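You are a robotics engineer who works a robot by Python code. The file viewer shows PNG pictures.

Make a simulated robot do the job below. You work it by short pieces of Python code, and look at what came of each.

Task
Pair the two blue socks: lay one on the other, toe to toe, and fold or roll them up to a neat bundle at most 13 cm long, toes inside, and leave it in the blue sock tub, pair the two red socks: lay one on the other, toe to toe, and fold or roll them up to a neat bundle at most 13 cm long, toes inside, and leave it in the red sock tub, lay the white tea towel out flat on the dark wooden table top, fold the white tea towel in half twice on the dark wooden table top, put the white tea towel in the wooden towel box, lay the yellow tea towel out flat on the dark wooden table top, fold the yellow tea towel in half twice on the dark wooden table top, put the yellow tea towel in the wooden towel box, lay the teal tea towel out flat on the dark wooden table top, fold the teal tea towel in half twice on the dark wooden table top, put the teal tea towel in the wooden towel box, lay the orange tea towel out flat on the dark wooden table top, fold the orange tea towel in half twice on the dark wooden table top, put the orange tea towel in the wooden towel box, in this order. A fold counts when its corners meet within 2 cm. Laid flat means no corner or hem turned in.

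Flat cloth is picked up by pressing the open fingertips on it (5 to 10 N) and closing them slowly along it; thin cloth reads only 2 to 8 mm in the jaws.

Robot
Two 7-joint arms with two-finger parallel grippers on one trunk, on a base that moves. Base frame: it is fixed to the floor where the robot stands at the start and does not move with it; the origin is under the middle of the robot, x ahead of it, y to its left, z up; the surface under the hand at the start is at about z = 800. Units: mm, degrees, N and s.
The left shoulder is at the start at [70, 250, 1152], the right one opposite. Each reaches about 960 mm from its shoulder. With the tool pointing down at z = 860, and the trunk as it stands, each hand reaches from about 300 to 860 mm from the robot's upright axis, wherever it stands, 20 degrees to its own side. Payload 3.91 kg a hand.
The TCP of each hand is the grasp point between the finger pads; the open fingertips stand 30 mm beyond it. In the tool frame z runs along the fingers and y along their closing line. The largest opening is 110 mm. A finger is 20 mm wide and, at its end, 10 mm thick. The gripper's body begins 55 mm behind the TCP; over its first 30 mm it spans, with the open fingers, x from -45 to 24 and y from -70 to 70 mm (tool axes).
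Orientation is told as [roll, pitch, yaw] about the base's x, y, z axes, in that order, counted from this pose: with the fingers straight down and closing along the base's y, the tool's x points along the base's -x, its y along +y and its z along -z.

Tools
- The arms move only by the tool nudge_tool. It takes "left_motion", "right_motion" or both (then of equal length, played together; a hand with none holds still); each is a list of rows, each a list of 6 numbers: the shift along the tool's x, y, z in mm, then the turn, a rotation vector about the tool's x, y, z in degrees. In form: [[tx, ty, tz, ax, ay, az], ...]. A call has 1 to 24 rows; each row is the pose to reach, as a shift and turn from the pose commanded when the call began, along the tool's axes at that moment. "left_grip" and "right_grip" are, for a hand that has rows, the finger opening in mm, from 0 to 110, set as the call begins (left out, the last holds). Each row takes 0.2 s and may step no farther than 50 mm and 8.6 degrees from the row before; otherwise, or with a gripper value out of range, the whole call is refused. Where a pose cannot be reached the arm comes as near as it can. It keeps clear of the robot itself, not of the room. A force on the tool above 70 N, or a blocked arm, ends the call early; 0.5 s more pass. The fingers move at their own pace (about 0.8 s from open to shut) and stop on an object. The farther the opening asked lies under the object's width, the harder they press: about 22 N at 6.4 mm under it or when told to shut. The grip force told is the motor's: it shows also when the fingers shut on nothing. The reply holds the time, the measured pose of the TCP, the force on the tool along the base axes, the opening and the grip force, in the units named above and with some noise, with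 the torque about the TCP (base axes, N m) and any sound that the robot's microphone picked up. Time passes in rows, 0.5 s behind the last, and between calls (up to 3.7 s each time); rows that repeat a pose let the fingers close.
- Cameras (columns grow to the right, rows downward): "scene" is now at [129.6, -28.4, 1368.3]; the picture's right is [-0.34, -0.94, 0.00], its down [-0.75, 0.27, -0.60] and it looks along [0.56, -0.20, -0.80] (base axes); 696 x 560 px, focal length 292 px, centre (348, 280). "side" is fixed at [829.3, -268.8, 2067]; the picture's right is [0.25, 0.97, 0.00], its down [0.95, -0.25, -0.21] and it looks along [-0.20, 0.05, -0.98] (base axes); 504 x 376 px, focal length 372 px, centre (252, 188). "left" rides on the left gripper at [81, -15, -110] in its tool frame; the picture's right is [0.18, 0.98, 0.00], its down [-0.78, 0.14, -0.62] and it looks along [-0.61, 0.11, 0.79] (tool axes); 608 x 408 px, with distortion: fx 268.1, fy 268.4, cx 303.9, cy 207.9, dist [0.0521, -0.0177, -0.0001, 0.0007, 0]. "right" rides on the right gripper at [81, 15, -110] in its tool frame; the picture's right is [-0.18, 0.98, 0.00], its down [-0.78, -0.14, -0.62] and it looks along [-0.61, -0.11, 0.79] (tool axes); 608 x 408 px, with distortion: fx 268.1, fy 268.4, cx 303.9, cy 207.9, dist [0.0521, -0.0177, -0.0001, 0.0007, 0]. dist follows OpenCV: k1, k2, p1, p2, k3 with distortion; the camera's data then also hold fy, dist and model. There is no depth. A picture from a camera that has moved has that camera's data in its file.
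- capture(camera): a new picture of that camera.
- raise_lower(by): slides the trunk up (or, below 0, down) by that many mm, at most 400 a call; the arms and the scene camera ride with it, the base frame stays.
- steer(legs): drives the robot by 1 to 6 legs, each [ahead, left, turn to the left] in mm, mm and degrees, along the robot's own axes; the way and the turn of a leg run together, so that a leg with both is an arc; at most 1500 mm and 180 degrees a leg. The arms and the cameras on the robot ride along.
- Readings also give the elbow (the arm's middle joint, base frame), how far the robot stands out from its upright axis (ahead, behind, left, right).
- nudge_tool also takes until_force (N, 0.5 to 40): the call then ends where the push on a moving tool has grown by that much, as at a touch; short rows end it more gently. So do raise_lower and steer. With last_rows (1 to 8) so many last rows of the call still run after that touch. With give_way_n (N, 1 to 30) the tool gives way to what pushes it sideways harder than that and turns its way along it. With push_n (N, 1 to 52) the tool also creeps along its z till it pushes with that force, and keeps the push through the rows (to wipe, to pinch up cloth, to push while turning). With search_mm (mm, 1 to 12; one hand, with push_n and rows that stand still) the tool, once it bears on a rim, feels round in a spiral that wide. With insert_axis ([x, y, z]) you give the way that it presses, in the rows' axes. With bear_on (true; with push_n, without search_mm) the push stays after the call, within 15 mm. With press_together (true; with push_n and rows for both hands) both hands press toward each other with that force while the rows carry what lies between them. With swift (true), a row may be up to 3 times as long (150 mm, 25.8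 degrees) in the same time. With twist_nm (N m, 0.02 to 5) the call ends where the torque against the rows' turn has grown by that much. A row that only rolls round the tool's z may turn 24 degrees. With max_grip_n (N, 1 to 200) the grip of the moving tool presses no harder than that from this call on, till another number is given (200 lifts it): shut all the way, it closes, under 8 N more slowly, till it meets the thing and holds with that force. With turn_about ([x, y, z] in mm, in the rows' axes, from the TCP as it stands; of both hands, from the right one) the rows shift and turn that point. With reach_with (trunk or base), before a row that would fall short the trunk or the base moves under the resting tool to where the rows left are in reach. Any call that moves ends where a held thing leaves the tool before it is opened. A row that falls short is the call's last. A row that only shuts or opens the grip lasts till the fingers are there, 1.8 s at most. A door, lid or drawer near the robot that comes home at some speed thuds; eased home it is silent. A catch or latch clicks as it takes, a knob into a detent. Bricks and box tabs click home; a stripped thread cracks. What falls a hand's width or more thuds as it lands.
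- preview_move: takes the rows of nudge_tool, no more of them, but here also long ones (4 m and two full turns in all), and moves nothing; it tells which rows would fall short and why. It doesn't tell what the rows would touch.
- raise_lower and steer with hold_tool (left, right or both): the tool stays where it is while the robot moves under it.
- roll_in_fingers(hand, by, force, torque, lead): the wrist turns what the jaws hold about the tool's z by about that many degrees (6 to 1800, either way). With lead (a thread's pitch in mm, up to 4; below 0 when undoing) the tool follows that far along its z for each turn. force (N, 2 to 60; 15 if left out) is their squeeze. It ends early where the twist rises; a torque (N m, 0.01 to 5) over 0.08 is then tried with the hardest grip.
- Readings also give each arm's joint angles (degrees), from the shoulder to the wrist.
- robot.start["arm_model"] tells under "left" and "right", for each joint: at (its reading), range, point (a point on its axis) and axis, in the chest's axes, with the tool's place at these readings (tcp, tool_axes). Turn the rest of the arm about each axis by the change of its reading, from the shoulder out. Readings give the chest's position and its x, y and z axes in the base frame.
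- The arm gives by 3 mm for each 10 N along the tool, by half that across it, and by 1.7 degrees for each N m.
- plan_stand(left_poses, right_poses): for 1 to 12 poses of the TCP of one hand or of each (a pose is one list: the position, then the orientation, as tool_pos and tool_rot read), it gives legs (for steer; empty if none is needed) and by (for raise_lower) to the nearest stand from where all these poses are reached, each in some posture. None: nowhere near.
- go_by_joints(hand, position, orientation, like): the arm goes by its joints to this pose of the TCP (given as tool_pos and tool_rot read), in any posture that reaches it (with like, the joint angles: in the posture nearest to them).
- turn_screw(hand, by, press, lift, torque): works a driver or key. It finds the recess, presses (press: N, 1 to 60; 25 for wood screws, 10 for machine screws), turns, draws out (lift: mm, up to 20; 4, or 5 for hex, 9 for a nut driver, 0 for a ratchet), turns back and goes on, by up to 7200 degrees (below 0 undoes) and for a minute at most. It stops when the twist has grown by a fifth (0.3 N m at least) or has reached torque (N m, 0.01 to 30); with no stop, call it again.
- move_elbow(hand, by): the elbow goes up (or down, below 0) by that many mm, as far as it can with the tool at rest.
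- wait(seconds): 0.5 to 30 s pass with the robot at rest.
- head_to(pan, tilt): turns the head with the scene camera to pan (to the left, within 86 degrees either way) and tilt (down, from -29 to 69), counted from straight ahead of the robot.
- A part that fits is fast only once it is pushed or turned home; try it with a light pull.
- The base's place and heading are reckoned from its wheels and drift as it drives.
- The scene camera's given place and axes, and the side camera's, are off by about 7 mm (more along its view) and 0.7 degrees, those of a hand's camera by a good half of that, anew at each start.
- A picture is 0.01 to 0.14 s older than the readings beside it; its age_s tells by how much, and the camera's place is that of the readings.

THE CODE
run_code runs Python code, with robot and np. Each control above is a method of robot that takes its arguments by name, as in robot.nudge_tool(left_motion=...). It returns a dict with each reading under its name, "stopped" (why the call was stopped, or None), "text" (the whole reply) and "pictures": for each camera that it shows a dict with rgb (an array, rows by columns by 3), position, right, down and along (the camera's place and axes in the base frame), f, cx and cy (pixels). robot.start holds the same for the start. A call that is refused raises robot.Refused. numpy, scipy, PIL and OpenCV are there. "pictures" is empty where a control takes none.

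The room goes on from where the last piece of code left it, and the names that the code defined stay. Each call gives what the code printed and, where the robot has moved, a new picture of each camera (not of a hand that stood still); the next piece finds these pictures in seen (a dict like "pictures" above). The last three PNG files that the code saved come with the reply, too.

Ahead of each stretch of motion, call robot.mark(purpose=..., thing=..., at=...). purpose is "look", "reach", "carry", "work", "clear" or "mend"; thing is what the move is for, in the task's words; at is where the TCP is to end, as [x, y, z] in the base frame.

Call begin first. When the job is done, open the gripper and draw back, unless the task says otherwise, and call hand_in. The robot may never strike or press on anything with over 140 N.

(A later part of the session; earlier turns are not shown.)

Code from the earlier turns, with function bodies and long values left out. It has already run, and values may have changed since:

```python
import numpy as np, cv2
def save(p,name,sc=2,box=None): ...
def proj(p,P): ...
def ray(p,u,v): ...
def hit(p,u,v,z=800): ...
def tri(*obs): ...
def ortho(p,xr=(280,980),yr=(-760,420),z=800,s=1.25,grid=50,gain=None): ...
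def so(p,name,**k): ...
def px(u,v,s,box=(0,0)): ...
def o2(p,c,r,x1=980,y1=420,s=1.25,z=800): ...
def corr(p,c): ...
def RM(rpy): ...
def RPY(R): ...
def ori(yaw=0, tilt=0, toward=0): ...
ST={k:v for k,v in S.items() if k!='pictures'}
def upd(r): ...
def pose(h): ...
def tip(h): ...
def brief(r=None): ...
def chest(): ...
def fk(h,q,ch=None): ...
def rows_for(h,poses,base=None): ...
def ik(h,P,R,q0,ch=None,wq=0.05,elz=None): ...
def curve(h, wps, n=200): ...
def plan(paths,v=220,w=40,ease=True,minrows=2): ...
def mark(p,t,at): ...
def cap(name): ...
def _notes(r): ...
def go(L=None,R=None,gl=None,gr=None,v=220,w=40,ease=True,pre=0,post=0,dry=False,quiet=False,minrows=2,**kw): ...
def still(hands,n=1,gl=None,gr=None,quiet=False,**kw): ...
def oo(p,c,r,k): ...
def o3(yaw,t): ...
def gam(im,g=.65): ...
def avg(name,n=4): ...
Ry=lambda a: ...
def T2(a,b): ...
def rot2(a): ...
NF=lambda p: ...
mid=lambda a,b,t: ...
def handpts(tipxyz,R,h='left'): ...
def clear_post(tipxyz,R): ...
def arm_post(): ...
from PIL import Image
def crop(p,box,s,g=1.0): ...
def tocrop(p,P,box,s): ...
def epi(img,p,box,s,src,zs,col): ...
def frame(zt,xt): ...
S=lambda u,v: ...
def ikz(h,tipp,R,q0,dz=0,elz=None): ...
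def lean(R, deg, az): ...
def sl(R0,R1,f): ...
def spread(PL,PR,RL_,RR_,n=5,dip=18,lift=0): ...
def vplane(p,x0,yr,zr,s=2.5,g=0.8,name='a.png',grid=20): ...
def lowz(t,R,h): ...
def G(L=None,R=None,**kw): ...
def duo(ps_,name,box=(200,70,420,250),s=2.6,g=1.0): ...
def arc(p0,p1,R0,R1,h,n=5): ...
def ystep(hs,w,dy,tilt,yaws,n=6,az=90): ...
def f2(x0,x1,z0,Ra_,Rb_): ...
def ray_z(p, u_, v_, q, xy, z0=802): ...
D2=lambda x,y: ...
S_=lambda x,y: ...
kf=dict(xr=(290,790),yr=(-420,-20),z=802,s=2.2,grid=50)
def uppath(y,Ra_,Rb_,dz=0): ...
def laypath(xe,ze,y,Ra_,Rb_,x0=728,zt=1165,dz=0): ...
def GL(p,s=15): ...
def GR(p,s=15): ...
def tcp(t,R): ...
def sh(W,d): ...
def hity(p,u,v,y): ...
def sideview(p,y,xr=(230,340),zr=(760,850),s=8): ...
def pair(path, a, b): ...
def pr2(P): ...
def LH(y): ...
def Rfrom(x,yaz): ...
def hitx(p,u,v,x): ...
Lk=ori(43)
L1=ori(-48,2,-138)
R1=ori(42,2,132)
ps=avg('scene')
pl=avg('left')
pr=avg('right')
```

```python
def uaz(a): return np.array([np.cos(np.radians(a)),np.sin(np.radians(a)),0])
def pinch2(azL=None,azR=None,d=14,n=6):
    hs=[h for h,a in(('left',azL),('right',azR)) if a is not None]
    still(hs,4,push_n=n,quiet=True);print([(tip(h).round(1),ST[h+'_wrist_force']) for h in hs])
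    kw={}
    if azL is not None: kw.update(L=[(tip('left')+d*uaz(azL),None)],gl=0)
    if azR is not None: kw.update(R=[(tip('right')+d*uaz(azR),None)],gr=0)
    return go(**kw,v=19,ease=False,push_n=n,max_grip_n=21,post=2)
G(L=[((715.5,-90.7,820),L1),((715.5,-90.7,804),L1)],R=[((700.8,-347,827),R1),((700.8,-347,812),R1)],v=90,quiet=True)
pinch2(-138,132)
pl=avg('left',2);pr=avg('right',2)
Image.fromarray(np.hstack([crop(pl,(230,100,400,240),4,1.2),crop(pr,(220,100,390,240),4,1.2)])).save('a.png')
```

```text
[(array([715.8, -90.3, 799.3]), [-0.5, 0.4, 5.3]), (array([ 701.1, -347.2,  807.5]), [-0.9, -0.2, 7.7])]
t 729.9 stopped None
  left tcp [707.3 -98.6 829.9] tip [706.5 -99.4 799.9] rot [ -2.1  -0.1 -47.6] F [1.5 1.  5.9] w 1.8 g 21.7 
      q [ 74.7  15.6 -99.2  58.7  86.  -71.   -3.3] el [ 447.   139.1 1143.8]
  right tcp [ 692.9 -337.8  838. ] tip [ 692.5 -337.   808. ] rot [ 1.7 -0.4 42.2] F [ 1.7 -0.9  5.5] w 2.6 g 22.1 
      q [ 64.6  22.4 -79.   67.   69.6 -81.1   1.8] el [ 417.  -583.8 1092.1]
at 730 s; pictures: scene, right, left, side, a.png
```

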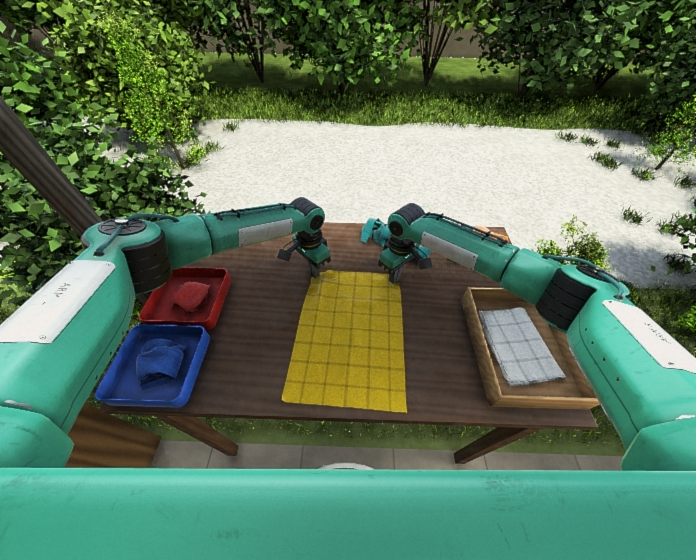

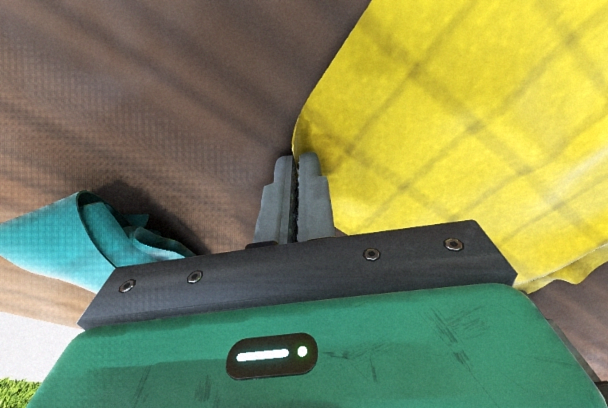

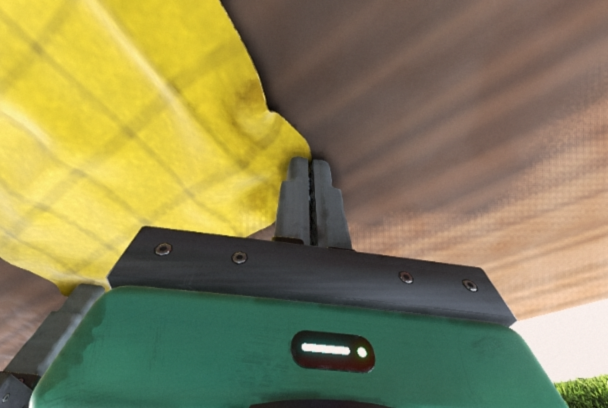

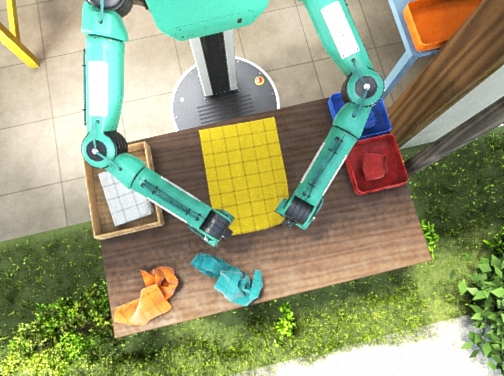

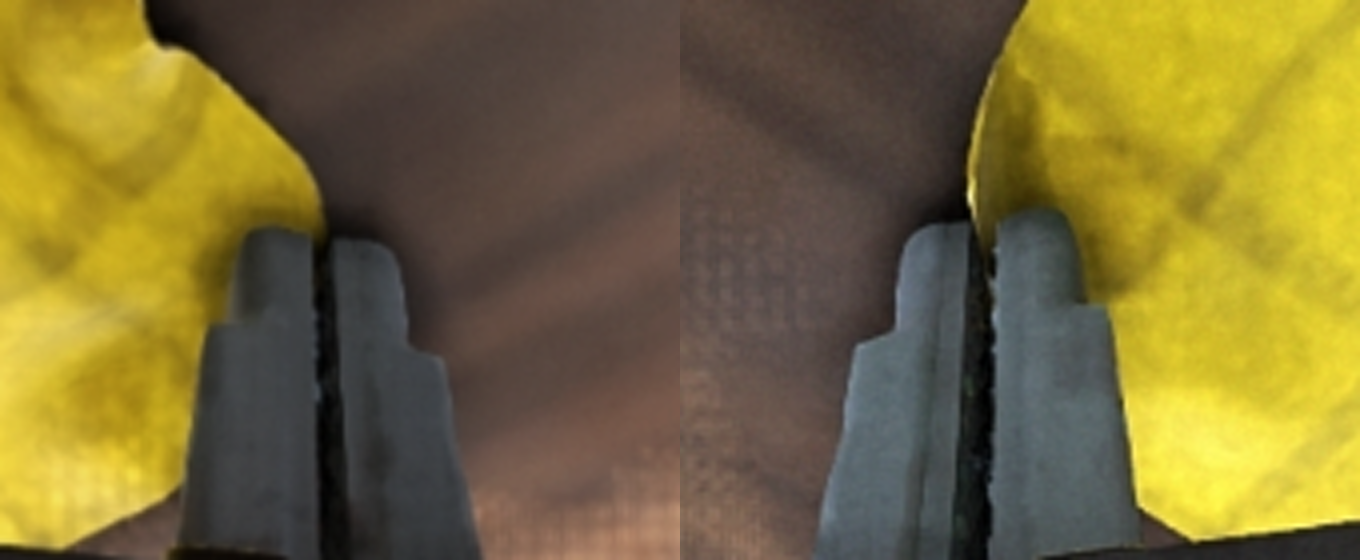

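```python
L1e=ori(-138,31,-48);R1e=ori(132,30,42)
mark('work','yellow tea towel',(347,-75,816))
a,b=tip('left'),tip('right')
G(L=[(a+[-12,1,36],sl(L1,L1e,.04))],R=[(b+[-12,1,36],sl(R1,R1e,.04))],v=90,max_grip_n=200)
pl=avg('left',2);pr=avg('right',2);ps=avg('scene',2)
Image.fromarray(np.hstack([crop(pl,(230,70,400,240),4,1.2),crop(pr,(220,70,390,240),4,1.2)])).save('a.png');save(ps,'b.png',7,(280,230,420,310))
```

```text
t 731.3 stopped None
  left tcp [692.7 -98.4 862.8] tip [692.8 -99.2 832.8] rot [ -0.8  -1.2 -51.4] F [0.2 0.3 0.2] w 1.8 g 22.3 
      q [ 77.4  19.4 -98.8  67.9  84.2 -72.3  -1.6] el [ 444.   164.8 1163.1]
  right tcp [ 680.4 -336.6  871.1] tip [ 680.1 -335.8  841.1] rot [ 1.4 -0.7 45.3] F [-0.6  0.5 -0.5] w 2.6 g 21.4 
      q [ 66.   25.1 -78.2  73.8  70.1 -84.2   2.2] el [ 415.1 -601.  1103. ]
at 731 s; pictures: scene, right, left, side, a.png, b.png
```

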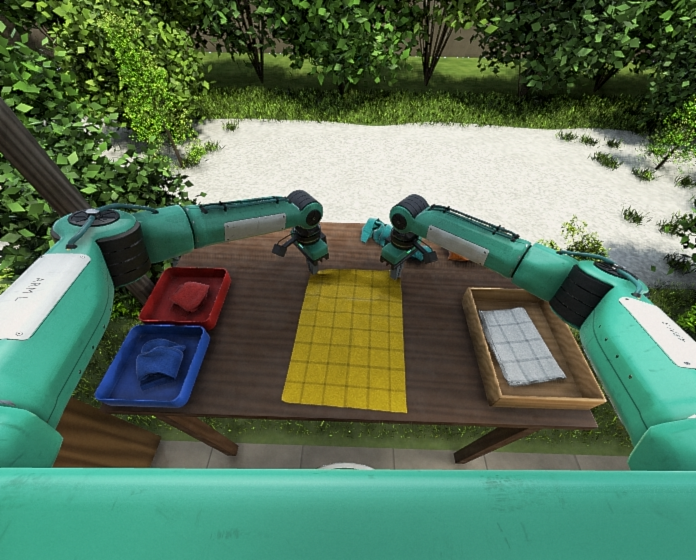

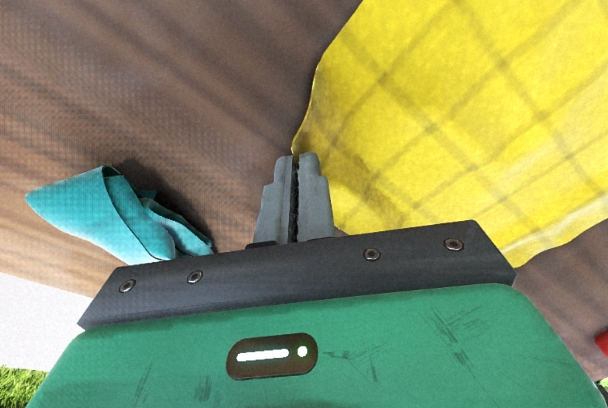

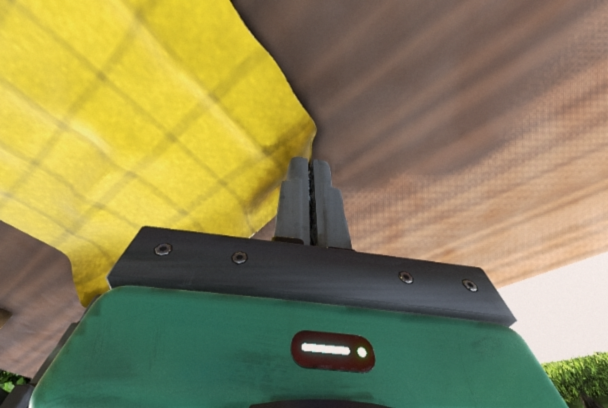

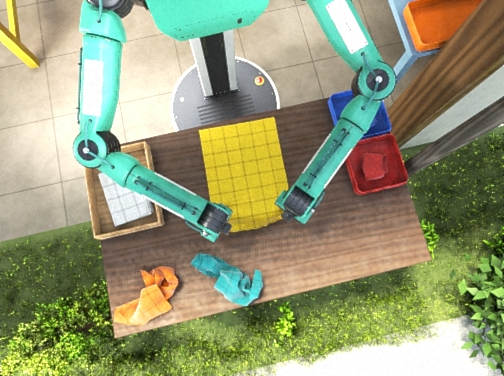

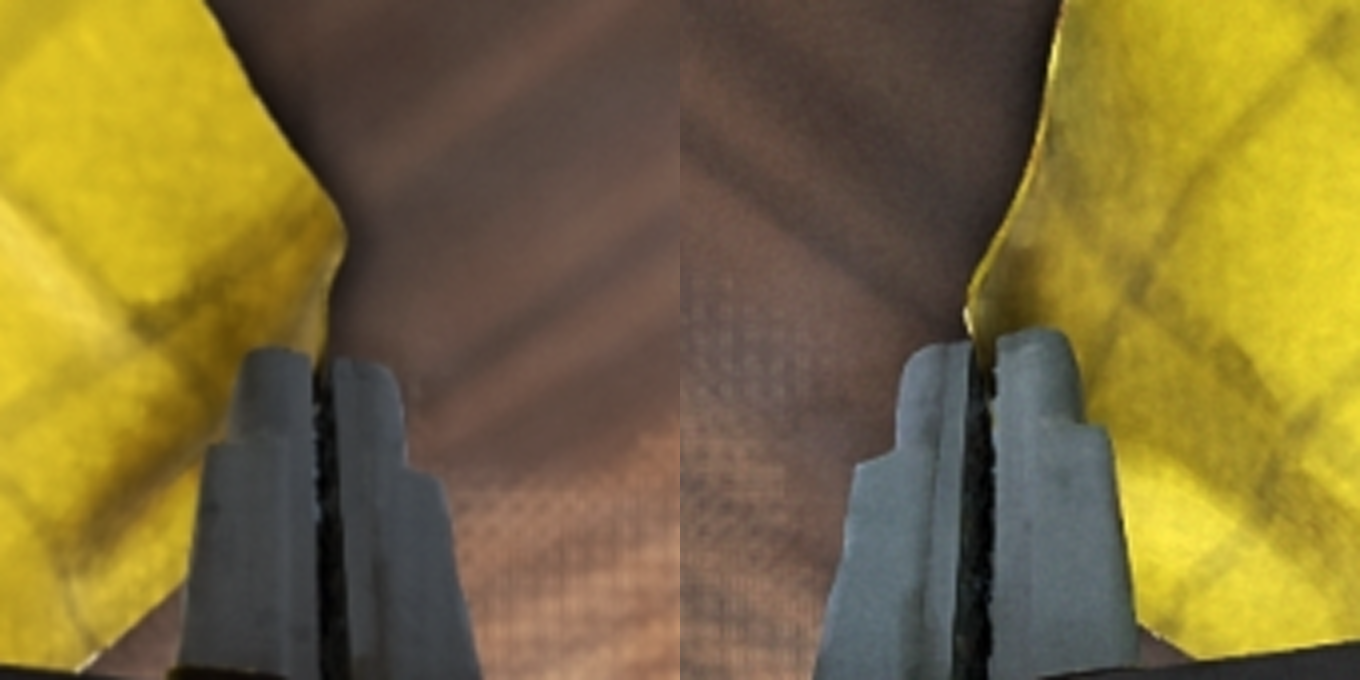

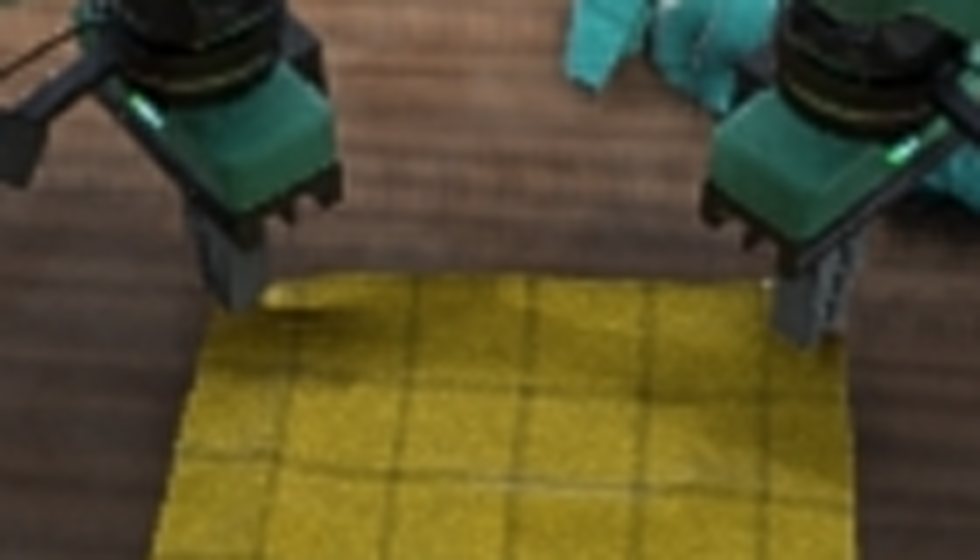

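```python
nl=hit(ps,282.7,403,802);nr=hit(ps,407.3,412.3,801);print(nl,nr)
def fold1(eL,eR,La_,Lb_,Ra_,Rb_,h=122):
    out=[]
    for p0,p1,A,B_ in((tip('left'),eL,La_,Lb_),(tip('right'),eR,Ra_,Rb_)):
        p0=np.array(p0);p1=np.array(p1,float);W=[]
        for s,hh,f in[(0.22,0.8,0.22),(0.5,1.0,0.48),(0.8,0.58,0.8),(1,0,1)]:
            q=p0+(p1-p0)*s;q[2]=p1[2]+h*hh;W.append((q,sl(A,B_,f)))
        out.append(W)
    return out
eL=np.r_[nl[:2]+[-2,0],815]+14*uaz(-48);eR=np.r_[nr[:2],821]+21*uaz(42);print(eL,eR,np.linalg.norm((eL-eR)[:2]))
WL,WR=fold1(eL,eR,L1,L1e,R1,R1e)
go(L=WL,R=WR,v=160,dry=True)
```

```text
[334.3 -63.5 802. ] [ 318.8 -336.   801. ]
[341.6 -73.9 815. ] [ 334.4 -321.9  821. ] 248.12153404583734
15 rows; every row is in reach
at 731 s; pictures: scene, side
```

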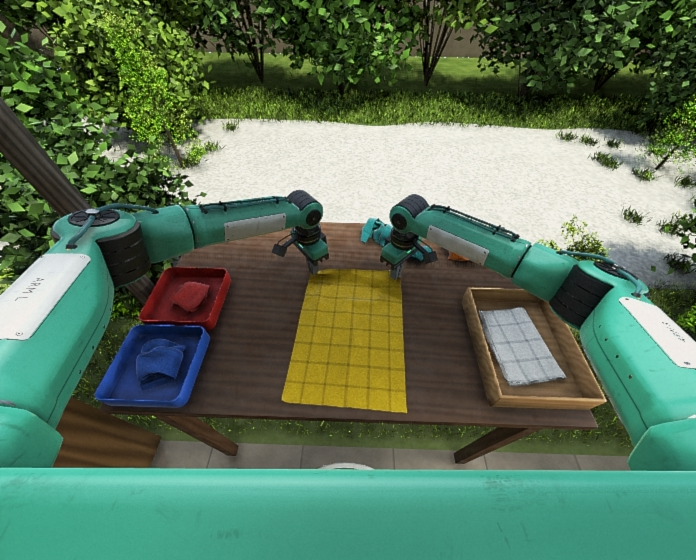

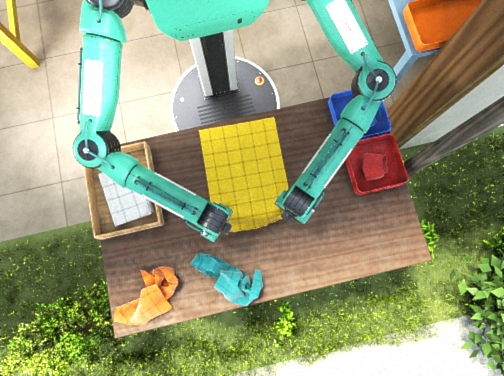

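```python
eL=np.array((341,-77.5,815));eR=np.array((334,-317.5,821))
WL,WR=fold1(eL,eR,L1,L1e,R1,R1e)
G(L=WL,R=WR,v=160)
ps=avg('scene');pl=avg('left',2);pr=avg('right',2)
so(ps,'a.png',xr=(290,580),yr=(-400,-20),z=803,s=3,grid=20)
Image.fromarray(np.hstack([crop(pl,(200,40,450,240),2.8,1.2),crop(pr,(160,40,410,240),2.8,1.2)])).save('b.png')
```

```text
t 734.8 stopped None
  left tcp [331.  -63.9 841.7] tip [341.2 -75.3 815.9] rot [  30.7    0.  -138.1] F [0.  0.3 0.3] w 1.6 g 22.1 
      q [  67.5   51.1 -122.6  138.1   11.2  -54.8  -24.7] el [ 309.   351.  1138.9]
  right tcp [ 322.2 -327.3  846.6] tip [ 333.3 -317.3  820.6] rot [-29.9  -0.1 131.9] F [0.1 0.5 0.1] w 2.6 g 21.5 
      q [  50.    52.2 -104.8  140.1   11.8  -65.7  -28.8] el [ 272.1 -754.  1079.1]
at 735 s; pictures: scene, right, left, side, a.png, b.png
```

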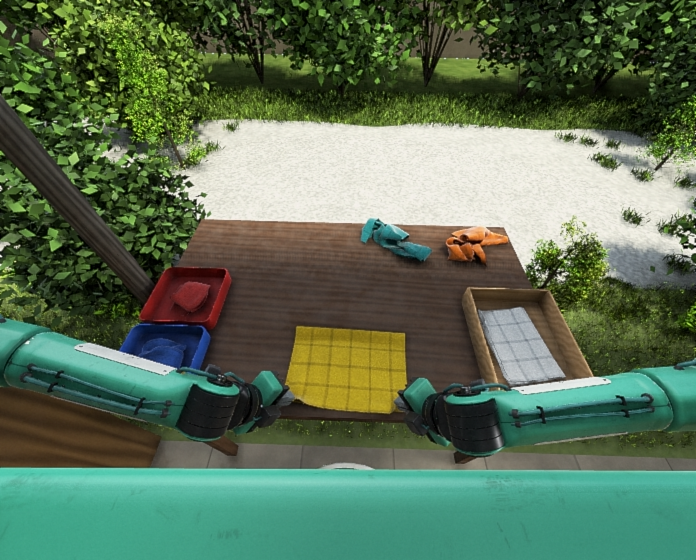

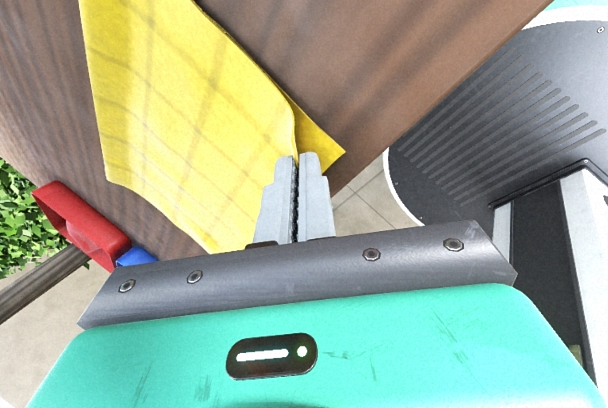

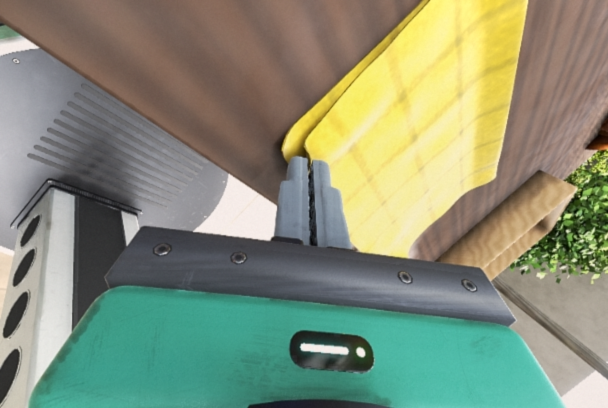

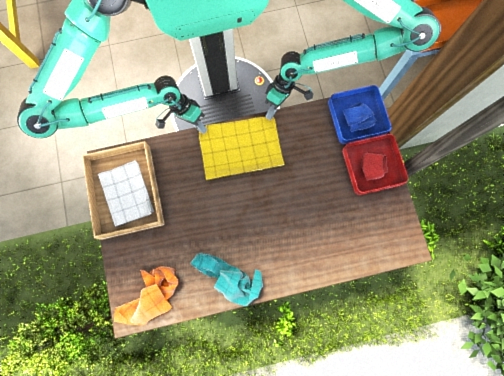

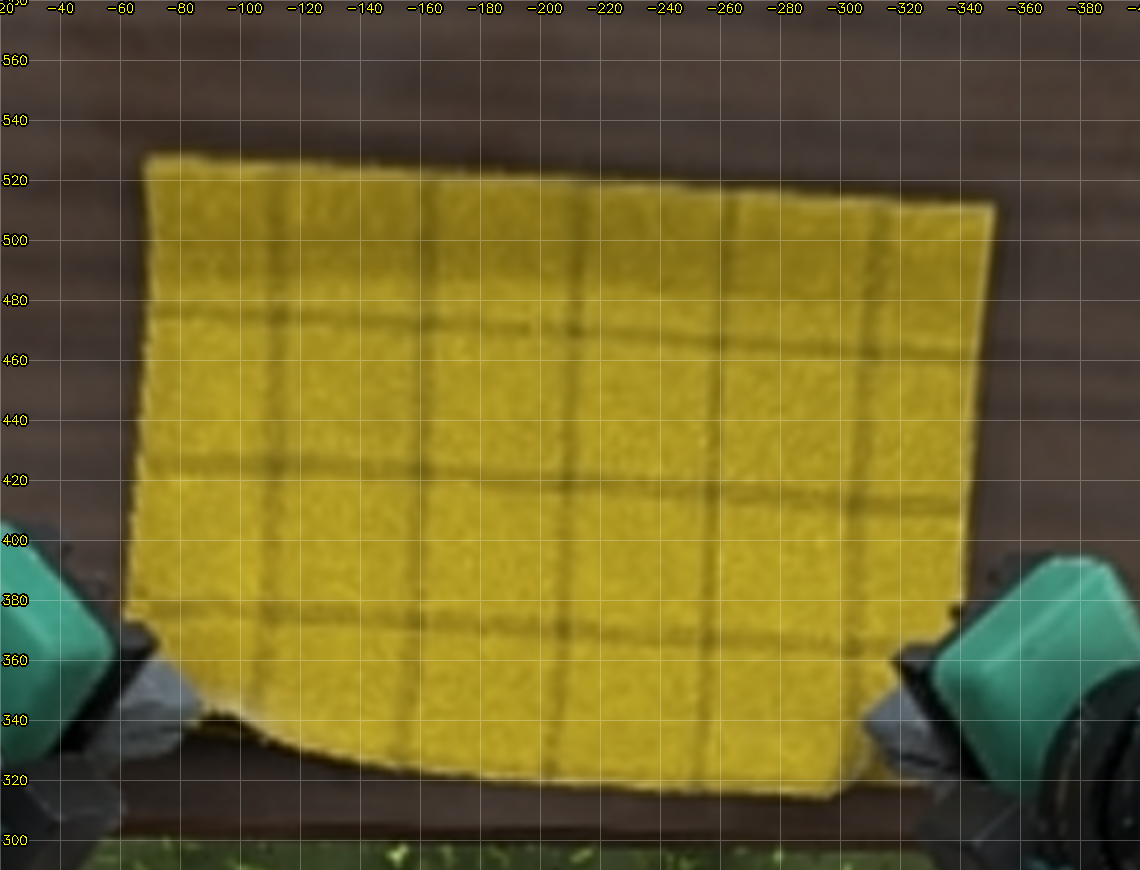

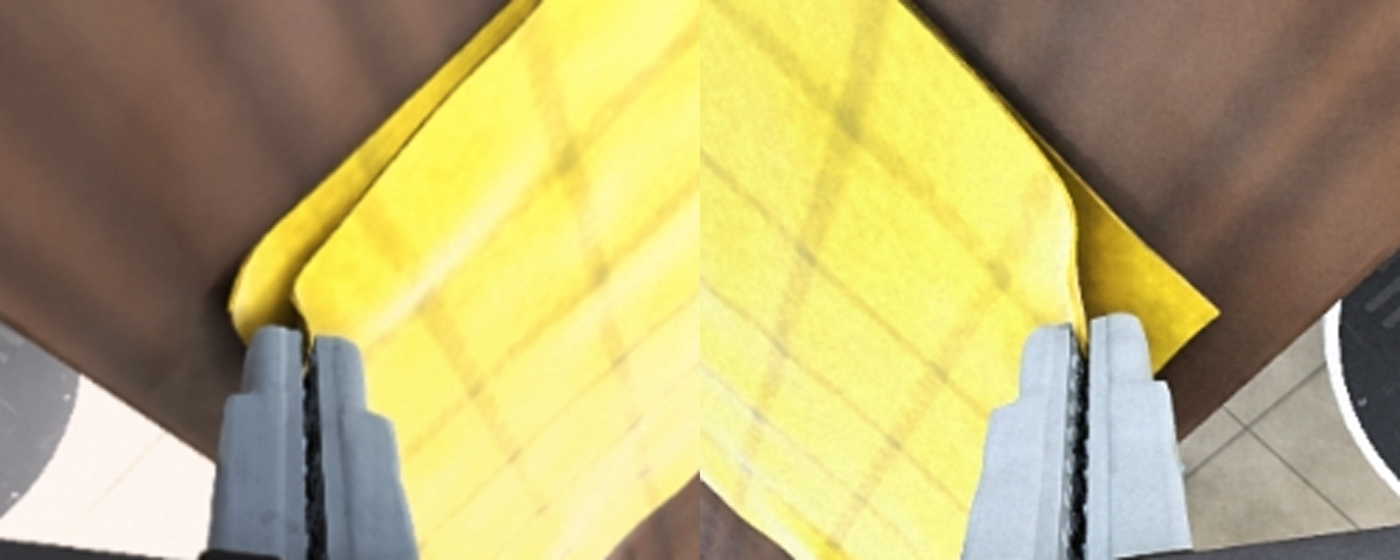

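```python
def release_path(t,yaw,az,l0,zrel=0,rise=55,back=20):
    u=uaz(az);t=np.array(t,float)
    return [(t-4*u+[0,0,0],ori(yaw,l0-7,az)),(t-17*u+[0,0,zrel],ori(yaw,8,az)),(t-26*u+[0,0,zrel+4],ori(yaw,1,az)),(t-26*u+[back,0,rise],ori(yaw))]
mark('clear','yellow tea towel',(345,-60,870))
WL=release_path(tip('left'),-138,-48,31,-3);WR=release_path(tip('right'),132,42,30,-1)
G(L=WL,R=WR,gl=24,gr=24,v=90,w=35,pre=1)
ps=avg('scene');pl=avg('left');pr=avg('right')
Image.fromarray(np.hstack([ortho(pl,xr=(300,400),yr=(-120,-40),z=800,s=8,grid=10,gain=1.6),ortho(pr,xr=(290,390),yr=(-365,-285),z=807,s=8,grid=10,gain=1.6)])).save('a.png')
Image.fromarray(np.hstack([crop(pl,(240,40,400,200),4,1.5),crop(pr,(210,40,370,200),4,1.5)])).save('b.png')
```

```text
t 738.1 stopped None
  left tcp [343.5 -56.1 901.1] tip [343.6 -56.3 871.1] rot [   0.4   -0.1 -138. ] F [0.1 0.2 0.1] w 23.7 g 0.0 
      q [  87.4   38.7 -119.9  135.7   64.5  -69.9  -36.1] el [ 392.2  287.1 1225.8]
  right tcp [ 334.2 -334.8  905. ] tip [ 334.3 -334.9  875. ] rot [  0.    0.3 132. ] F [-0.4  0.2 -0.6] w 23.4 g 0.0 
      q [ 66.4  41.9 -97.8 136.9  60.4 -87.5 -34.7] el [ 359.  -701.9 1124.1]
at 738 s; pictures: scene, right, left, side, a.png, b.png
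```

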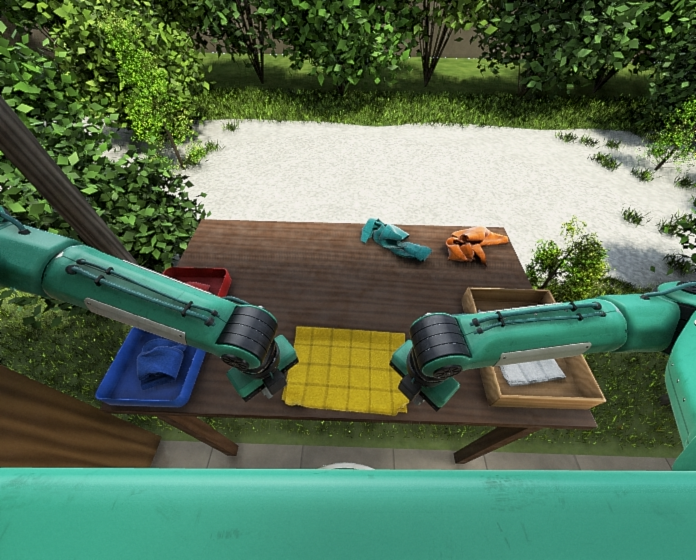

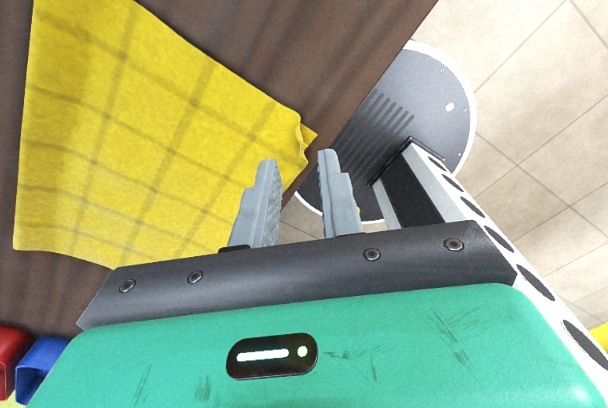

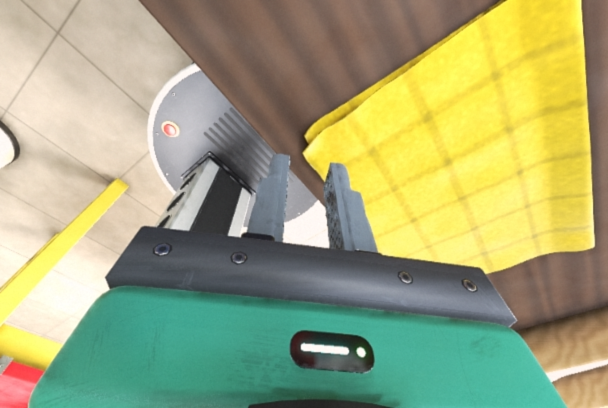

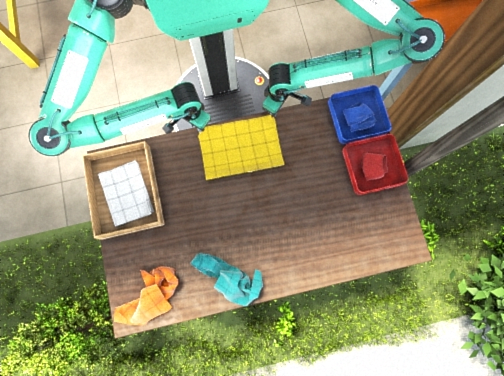

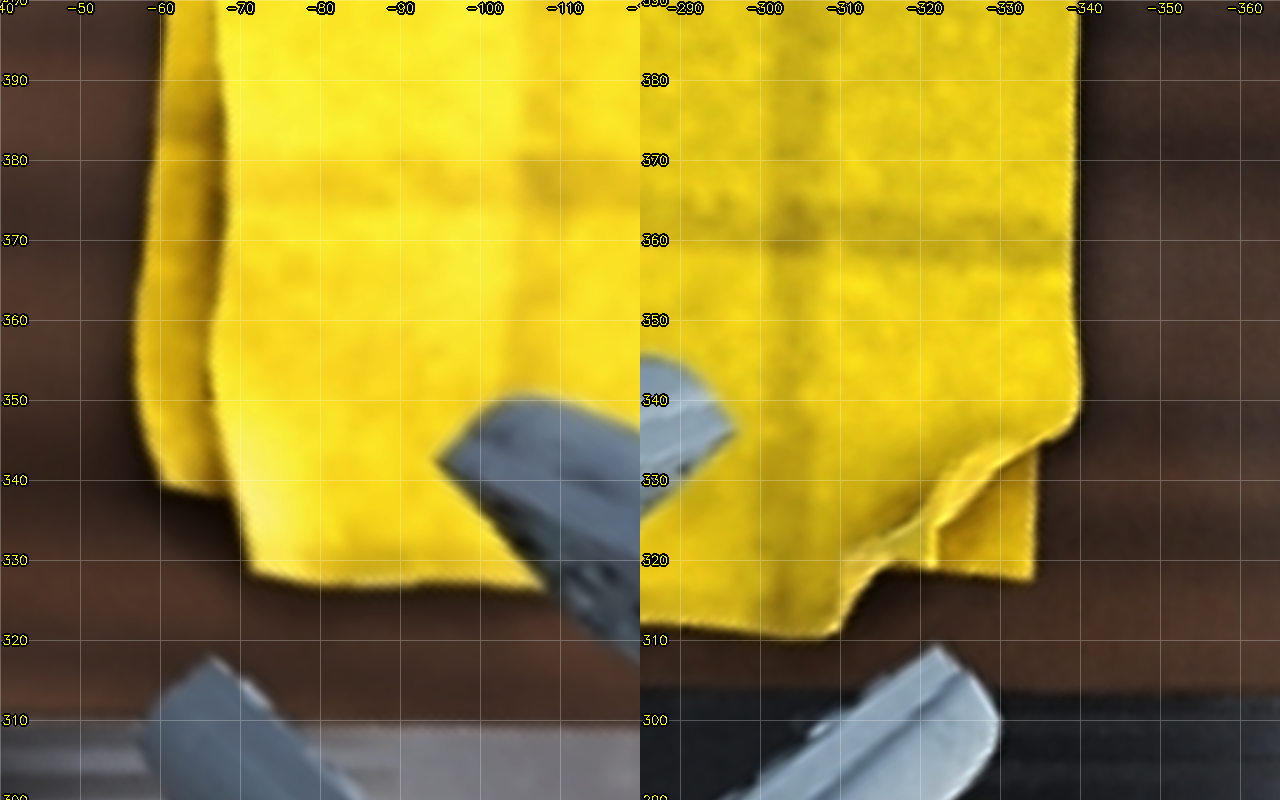

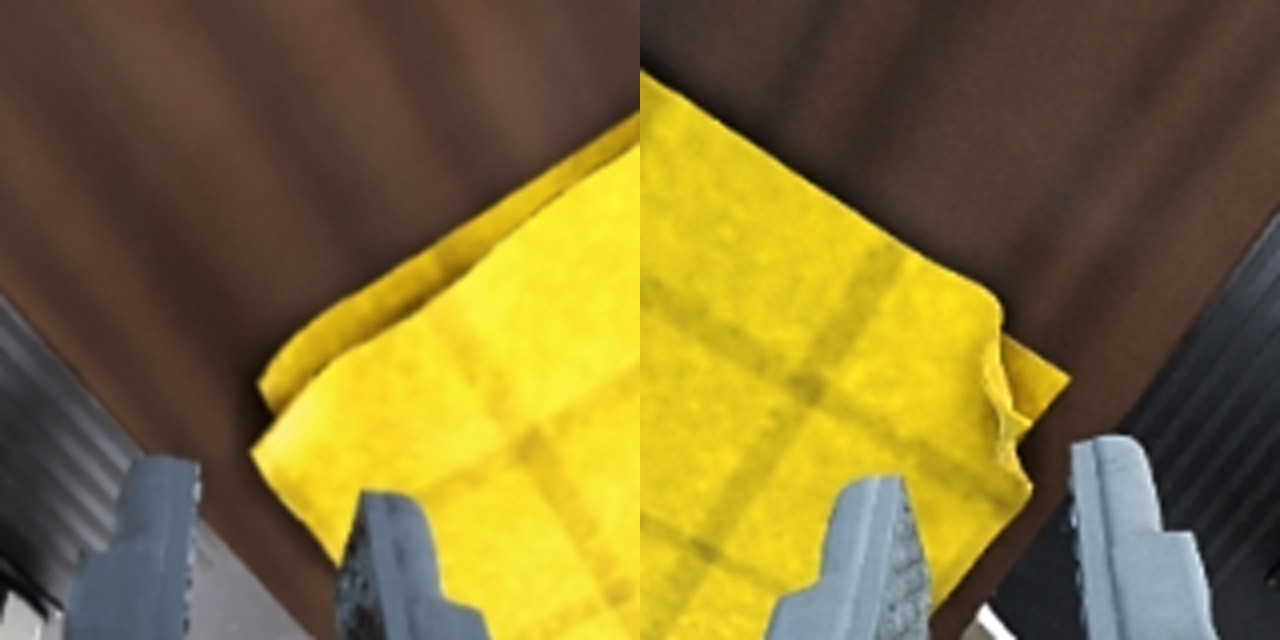

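```python
Rk=ori(132)
mark('work','yellow tea towel',(315,-331,808))
G(R=[((344,-306,835),Rk),((346,-304,813),Rk),((334,-314,810.5),Rk),((315,-331,809.5),Rk)],
  L=[((352,-58,878),ori(-128)),((358,-60,880),ori(-118)),((364,-62,882),ori(-108)),((370,-65,884),ori(-98))],gr=3,gl=32,v=80,quiet=True)
still(['right'],2,push_n=3,quiet=True);print(tip('right'),ST['right_wrist_force'])
R2=ori(222,3,132);L2=ori(-48,4,42)
mark('reach','yellow tea towel',(322,-326,800))
G(R=[((316,-331,828),Rk),((400,-340,875),ori(165)),((490,-343,868),ori(205)),((503,-343,852),R2)],
  L=[((370,-68,884),ori(-96)),((350,-130,880),ori(-78)),((328,-270,865),ori(-56)),((322,-325,840),L2)],gr=32,v=170,w=50)
ps=avg('scene');pl=avg('left');pr=avg('right')
Image.fromarray(np.hstack([ortho(pl,xr=(290,390),yr=(-365,-285),z=799,s=8,grid=10,gain=1.6),ortho(pr,xr=(450,550),yr=(-380,-300),z=808,s=8,grid=10,gain=1.6)])).save('a.png')
Image.fromarray(np.hstack([crop(pl,(220,60,380,220),4,1.5),crop(pr,(220,60,380,220),4,1.5)])).save('b.png')
```

```text
[ 315.4 -330.6  807.6] [-0.5, 0.5, -0.2]
t 744.7 stopped None
  left tcp [ 321.7 -327.2  869.2] tip [ 323.1 -325.7  839.3] rot [  3.8   0.3 -47.8] F [0.2 0.  0.1] w 31.7 g 0.0 
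      q [  69.9   -3.5 -104.9  107.2   65.3  -87.4   66.6] el [ 443.1    6.8 1108.9]
  right tcp [ 504.7 -343.5  882.1] tip [ 503.6 -342.3  852.1] rot [  -3.     0.  -137.7] F [-0.3  0.6 -0.6] w 32.0 g 0.0 
      q [  79.3   38.7 -104.2  109.4   77.1  -71.8 -148.7] el [ 393.  -684.  1185.2]
at 745 s; pictures: scene, right, left, side, a.png, b.png
```

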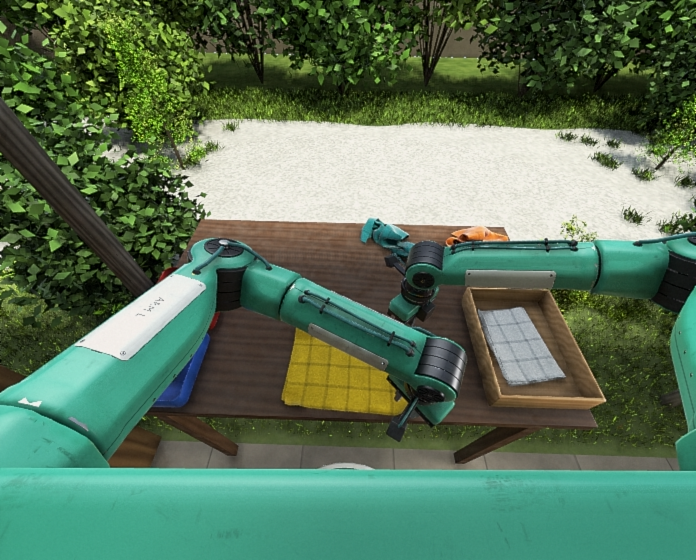

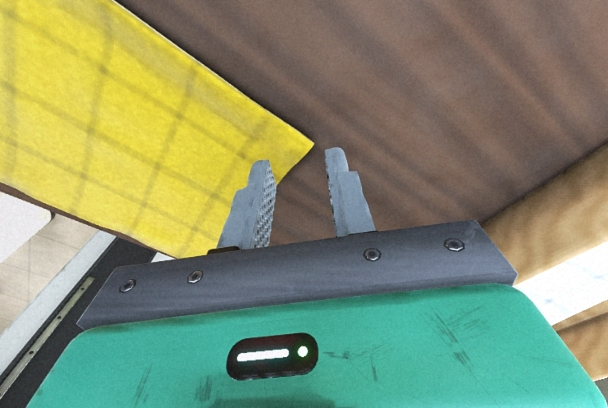

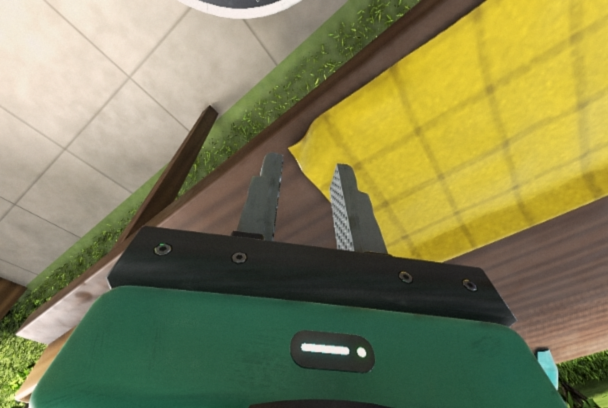

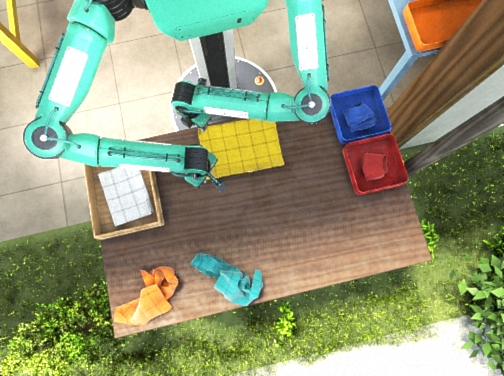

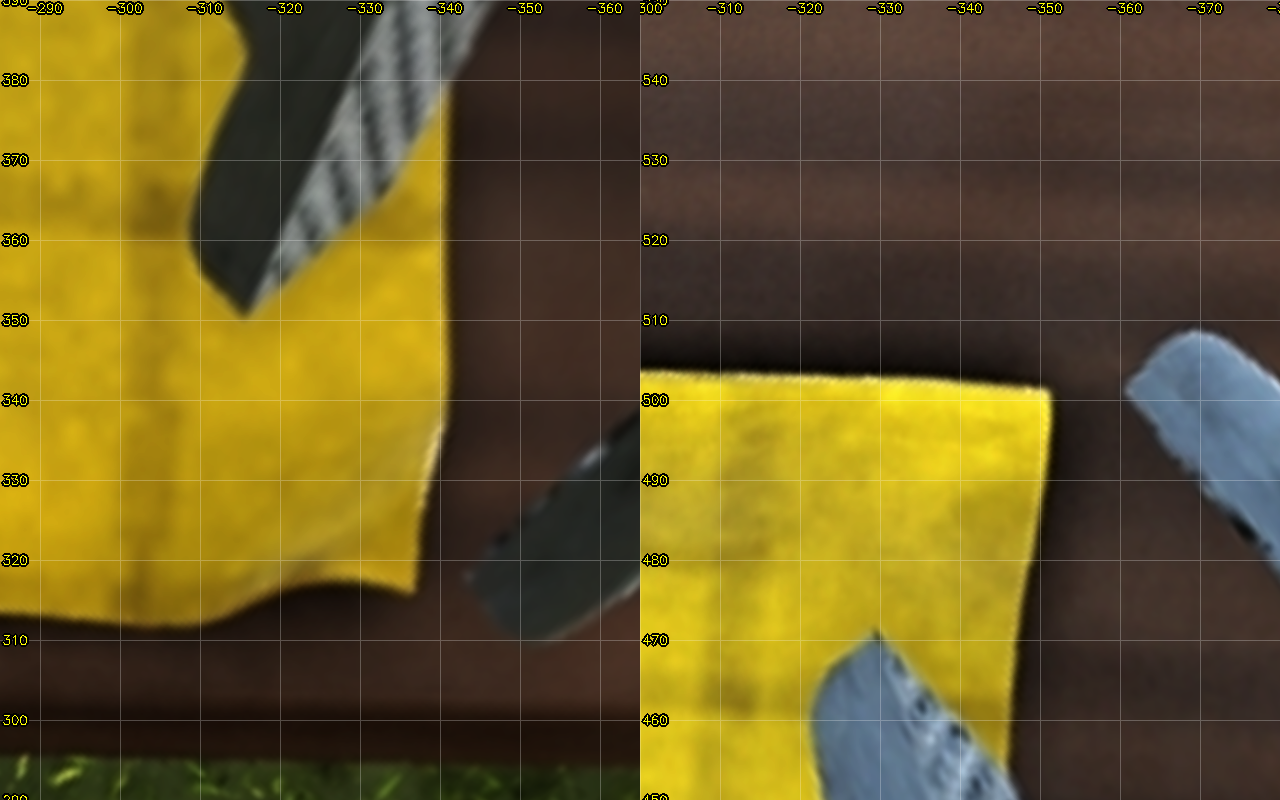

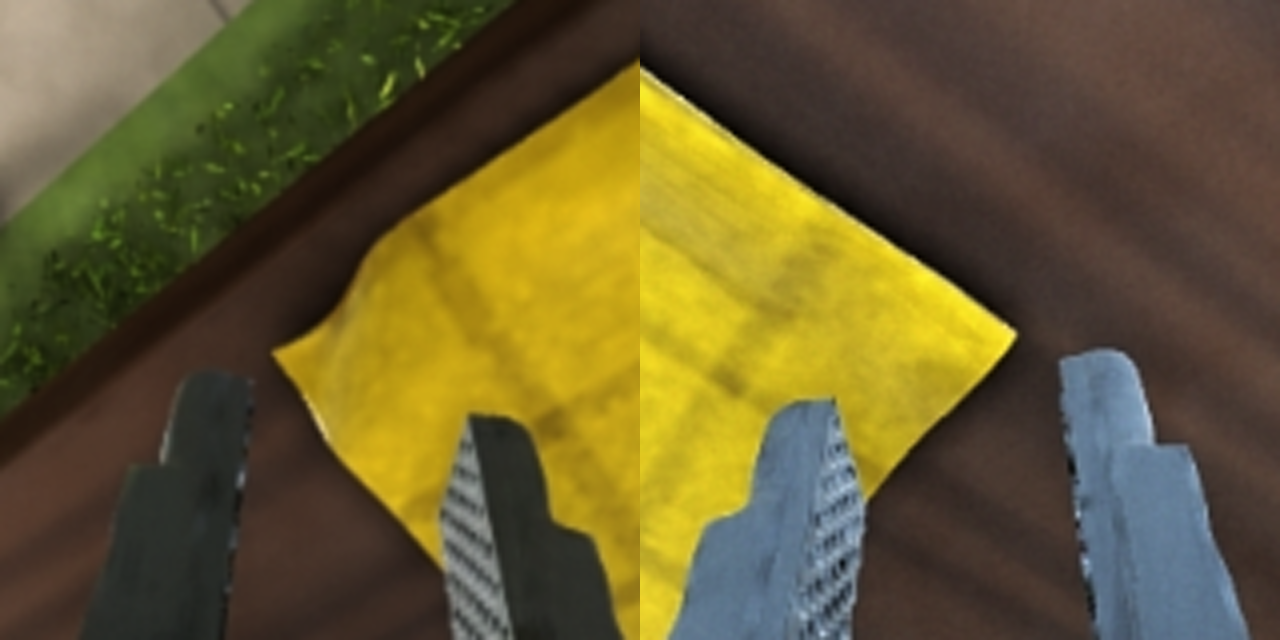

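```python
G(L=[((324,-328.5,820),L2),((324,-328.5,803),L2)],R=[((496.5,-341.7,828),R2),((496.5,-341.7,811),R2)],v=90,quiet=True)
pinch2(42,132,d=11)
pl=avg('left',2);pr=avg('right',2)
Image.fromarray(np.hstack([crop(pl,(230,100,400,240),4,1.0),crop(pr,(220,100,390,240),4,1.2)])).save('a.png')
```

```text
[(array([ 324.7, -328.1,  800.2]), [1.4, 1.4, 7.7]), (array([ 496.3, -341.2,  805.5]), [-0.9, -2.6, 8.8])]
t 749.1 stopped None
  left tcp [ 330.9 -323.4  830.6] tip [ 332.6 -322.1  800.7] rot [  4.1  -0.3 -47.9] F [ 0.3 -1.7  7.4] w 2.1 g 22.3 
      q [  67.7   -2.7 -108.3  103.9   61.7  -83.5   64.7] el [ 438.    12.1 1095. ]
  right tcp [ 489.1 -334.7  836.6] tip [ 488.  -333.5  806.6] rot [  -3.1   -0.1 -138.1] F [-1.1 -1.3  3.6] w 2.6 g 22.0 
      q [  74.6   36.7 -105.9  107.6   72.2  -68.9 -146.3] el [ 394.1 -674.2 1158.1]
at 749 s; pictures: scene, right, left, side, a.png
```

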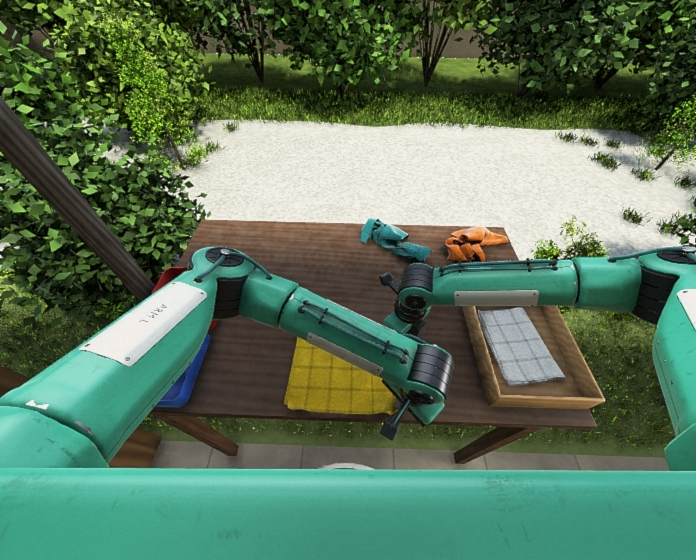

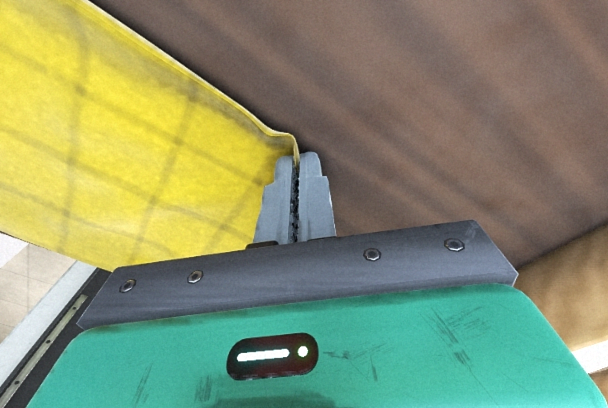

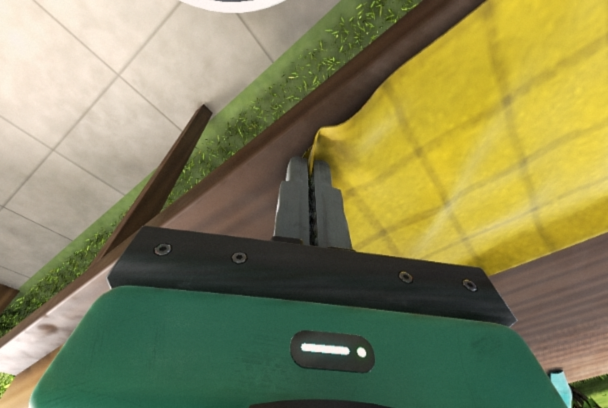

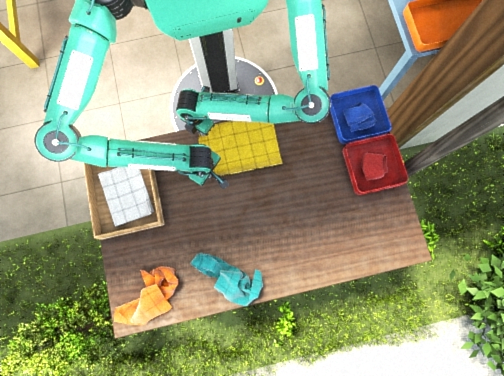

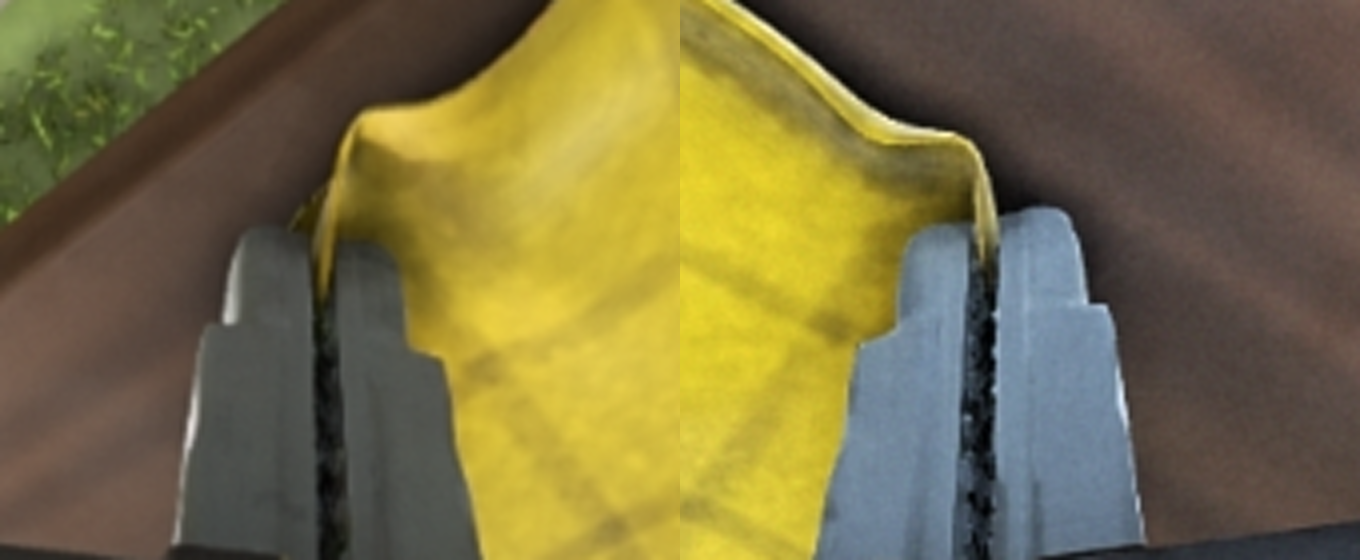

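```python
L2e=ori(42,31,-48);R2e=ori(140,27,-125)
mark('work','yellow tea towel',(343,-85,816))
WL=[((334,-312,830),sl(L2,L2e,.04)),((337,-272,872),sl(L2,L2e,.2))]
WR=[((489,-324,836),sl(R2,R2e,.04)),((492,-284,878),sl(R2,R2e,.2))]
G(L=WL,R=WR,v=130,max_grip_n=200)
ps=avg('scene',2);pl=avg('left',2);pr=avg('right',2)
so(pr,'a.png',xr=(290,560),yr=(-350,-30),z=808,s=3.2,grid=20);save(pl,'b.png',2);so(ps,'c.png',xr=(290,560),yr=(-350,-30),z=802,s=3.2,grid=20)
```

```text
t 750.5 stopped None
  left tcp [ 336.7 -266.9  900.5] tip [ 338.3 -269.2  870.6] rot [ -2.2  -4.8 -30.5] F [2.4 0.  0.2] w 1.8 g 22.3 
      q [  69.5    9.6 -100.3  119.4   61.1  -85.7   81.3] el [ 442.   98. 1109.]
  right tcp [ 491.7 -280.4  906.1] tip [ 490.9 -282.5  876.2] rot [   3.    -3.1 -154.1] F [-3.3  0.6 -0.6] w 2.6 g 22.0 
      q [  79.6   28.3 -101.6  108.6   76.6  -81.7 -123. ] el [ 430.1 -622.  1181.8]
at 751 s; pictures: scene, right, left, side, a.png, b.png, c.png
```

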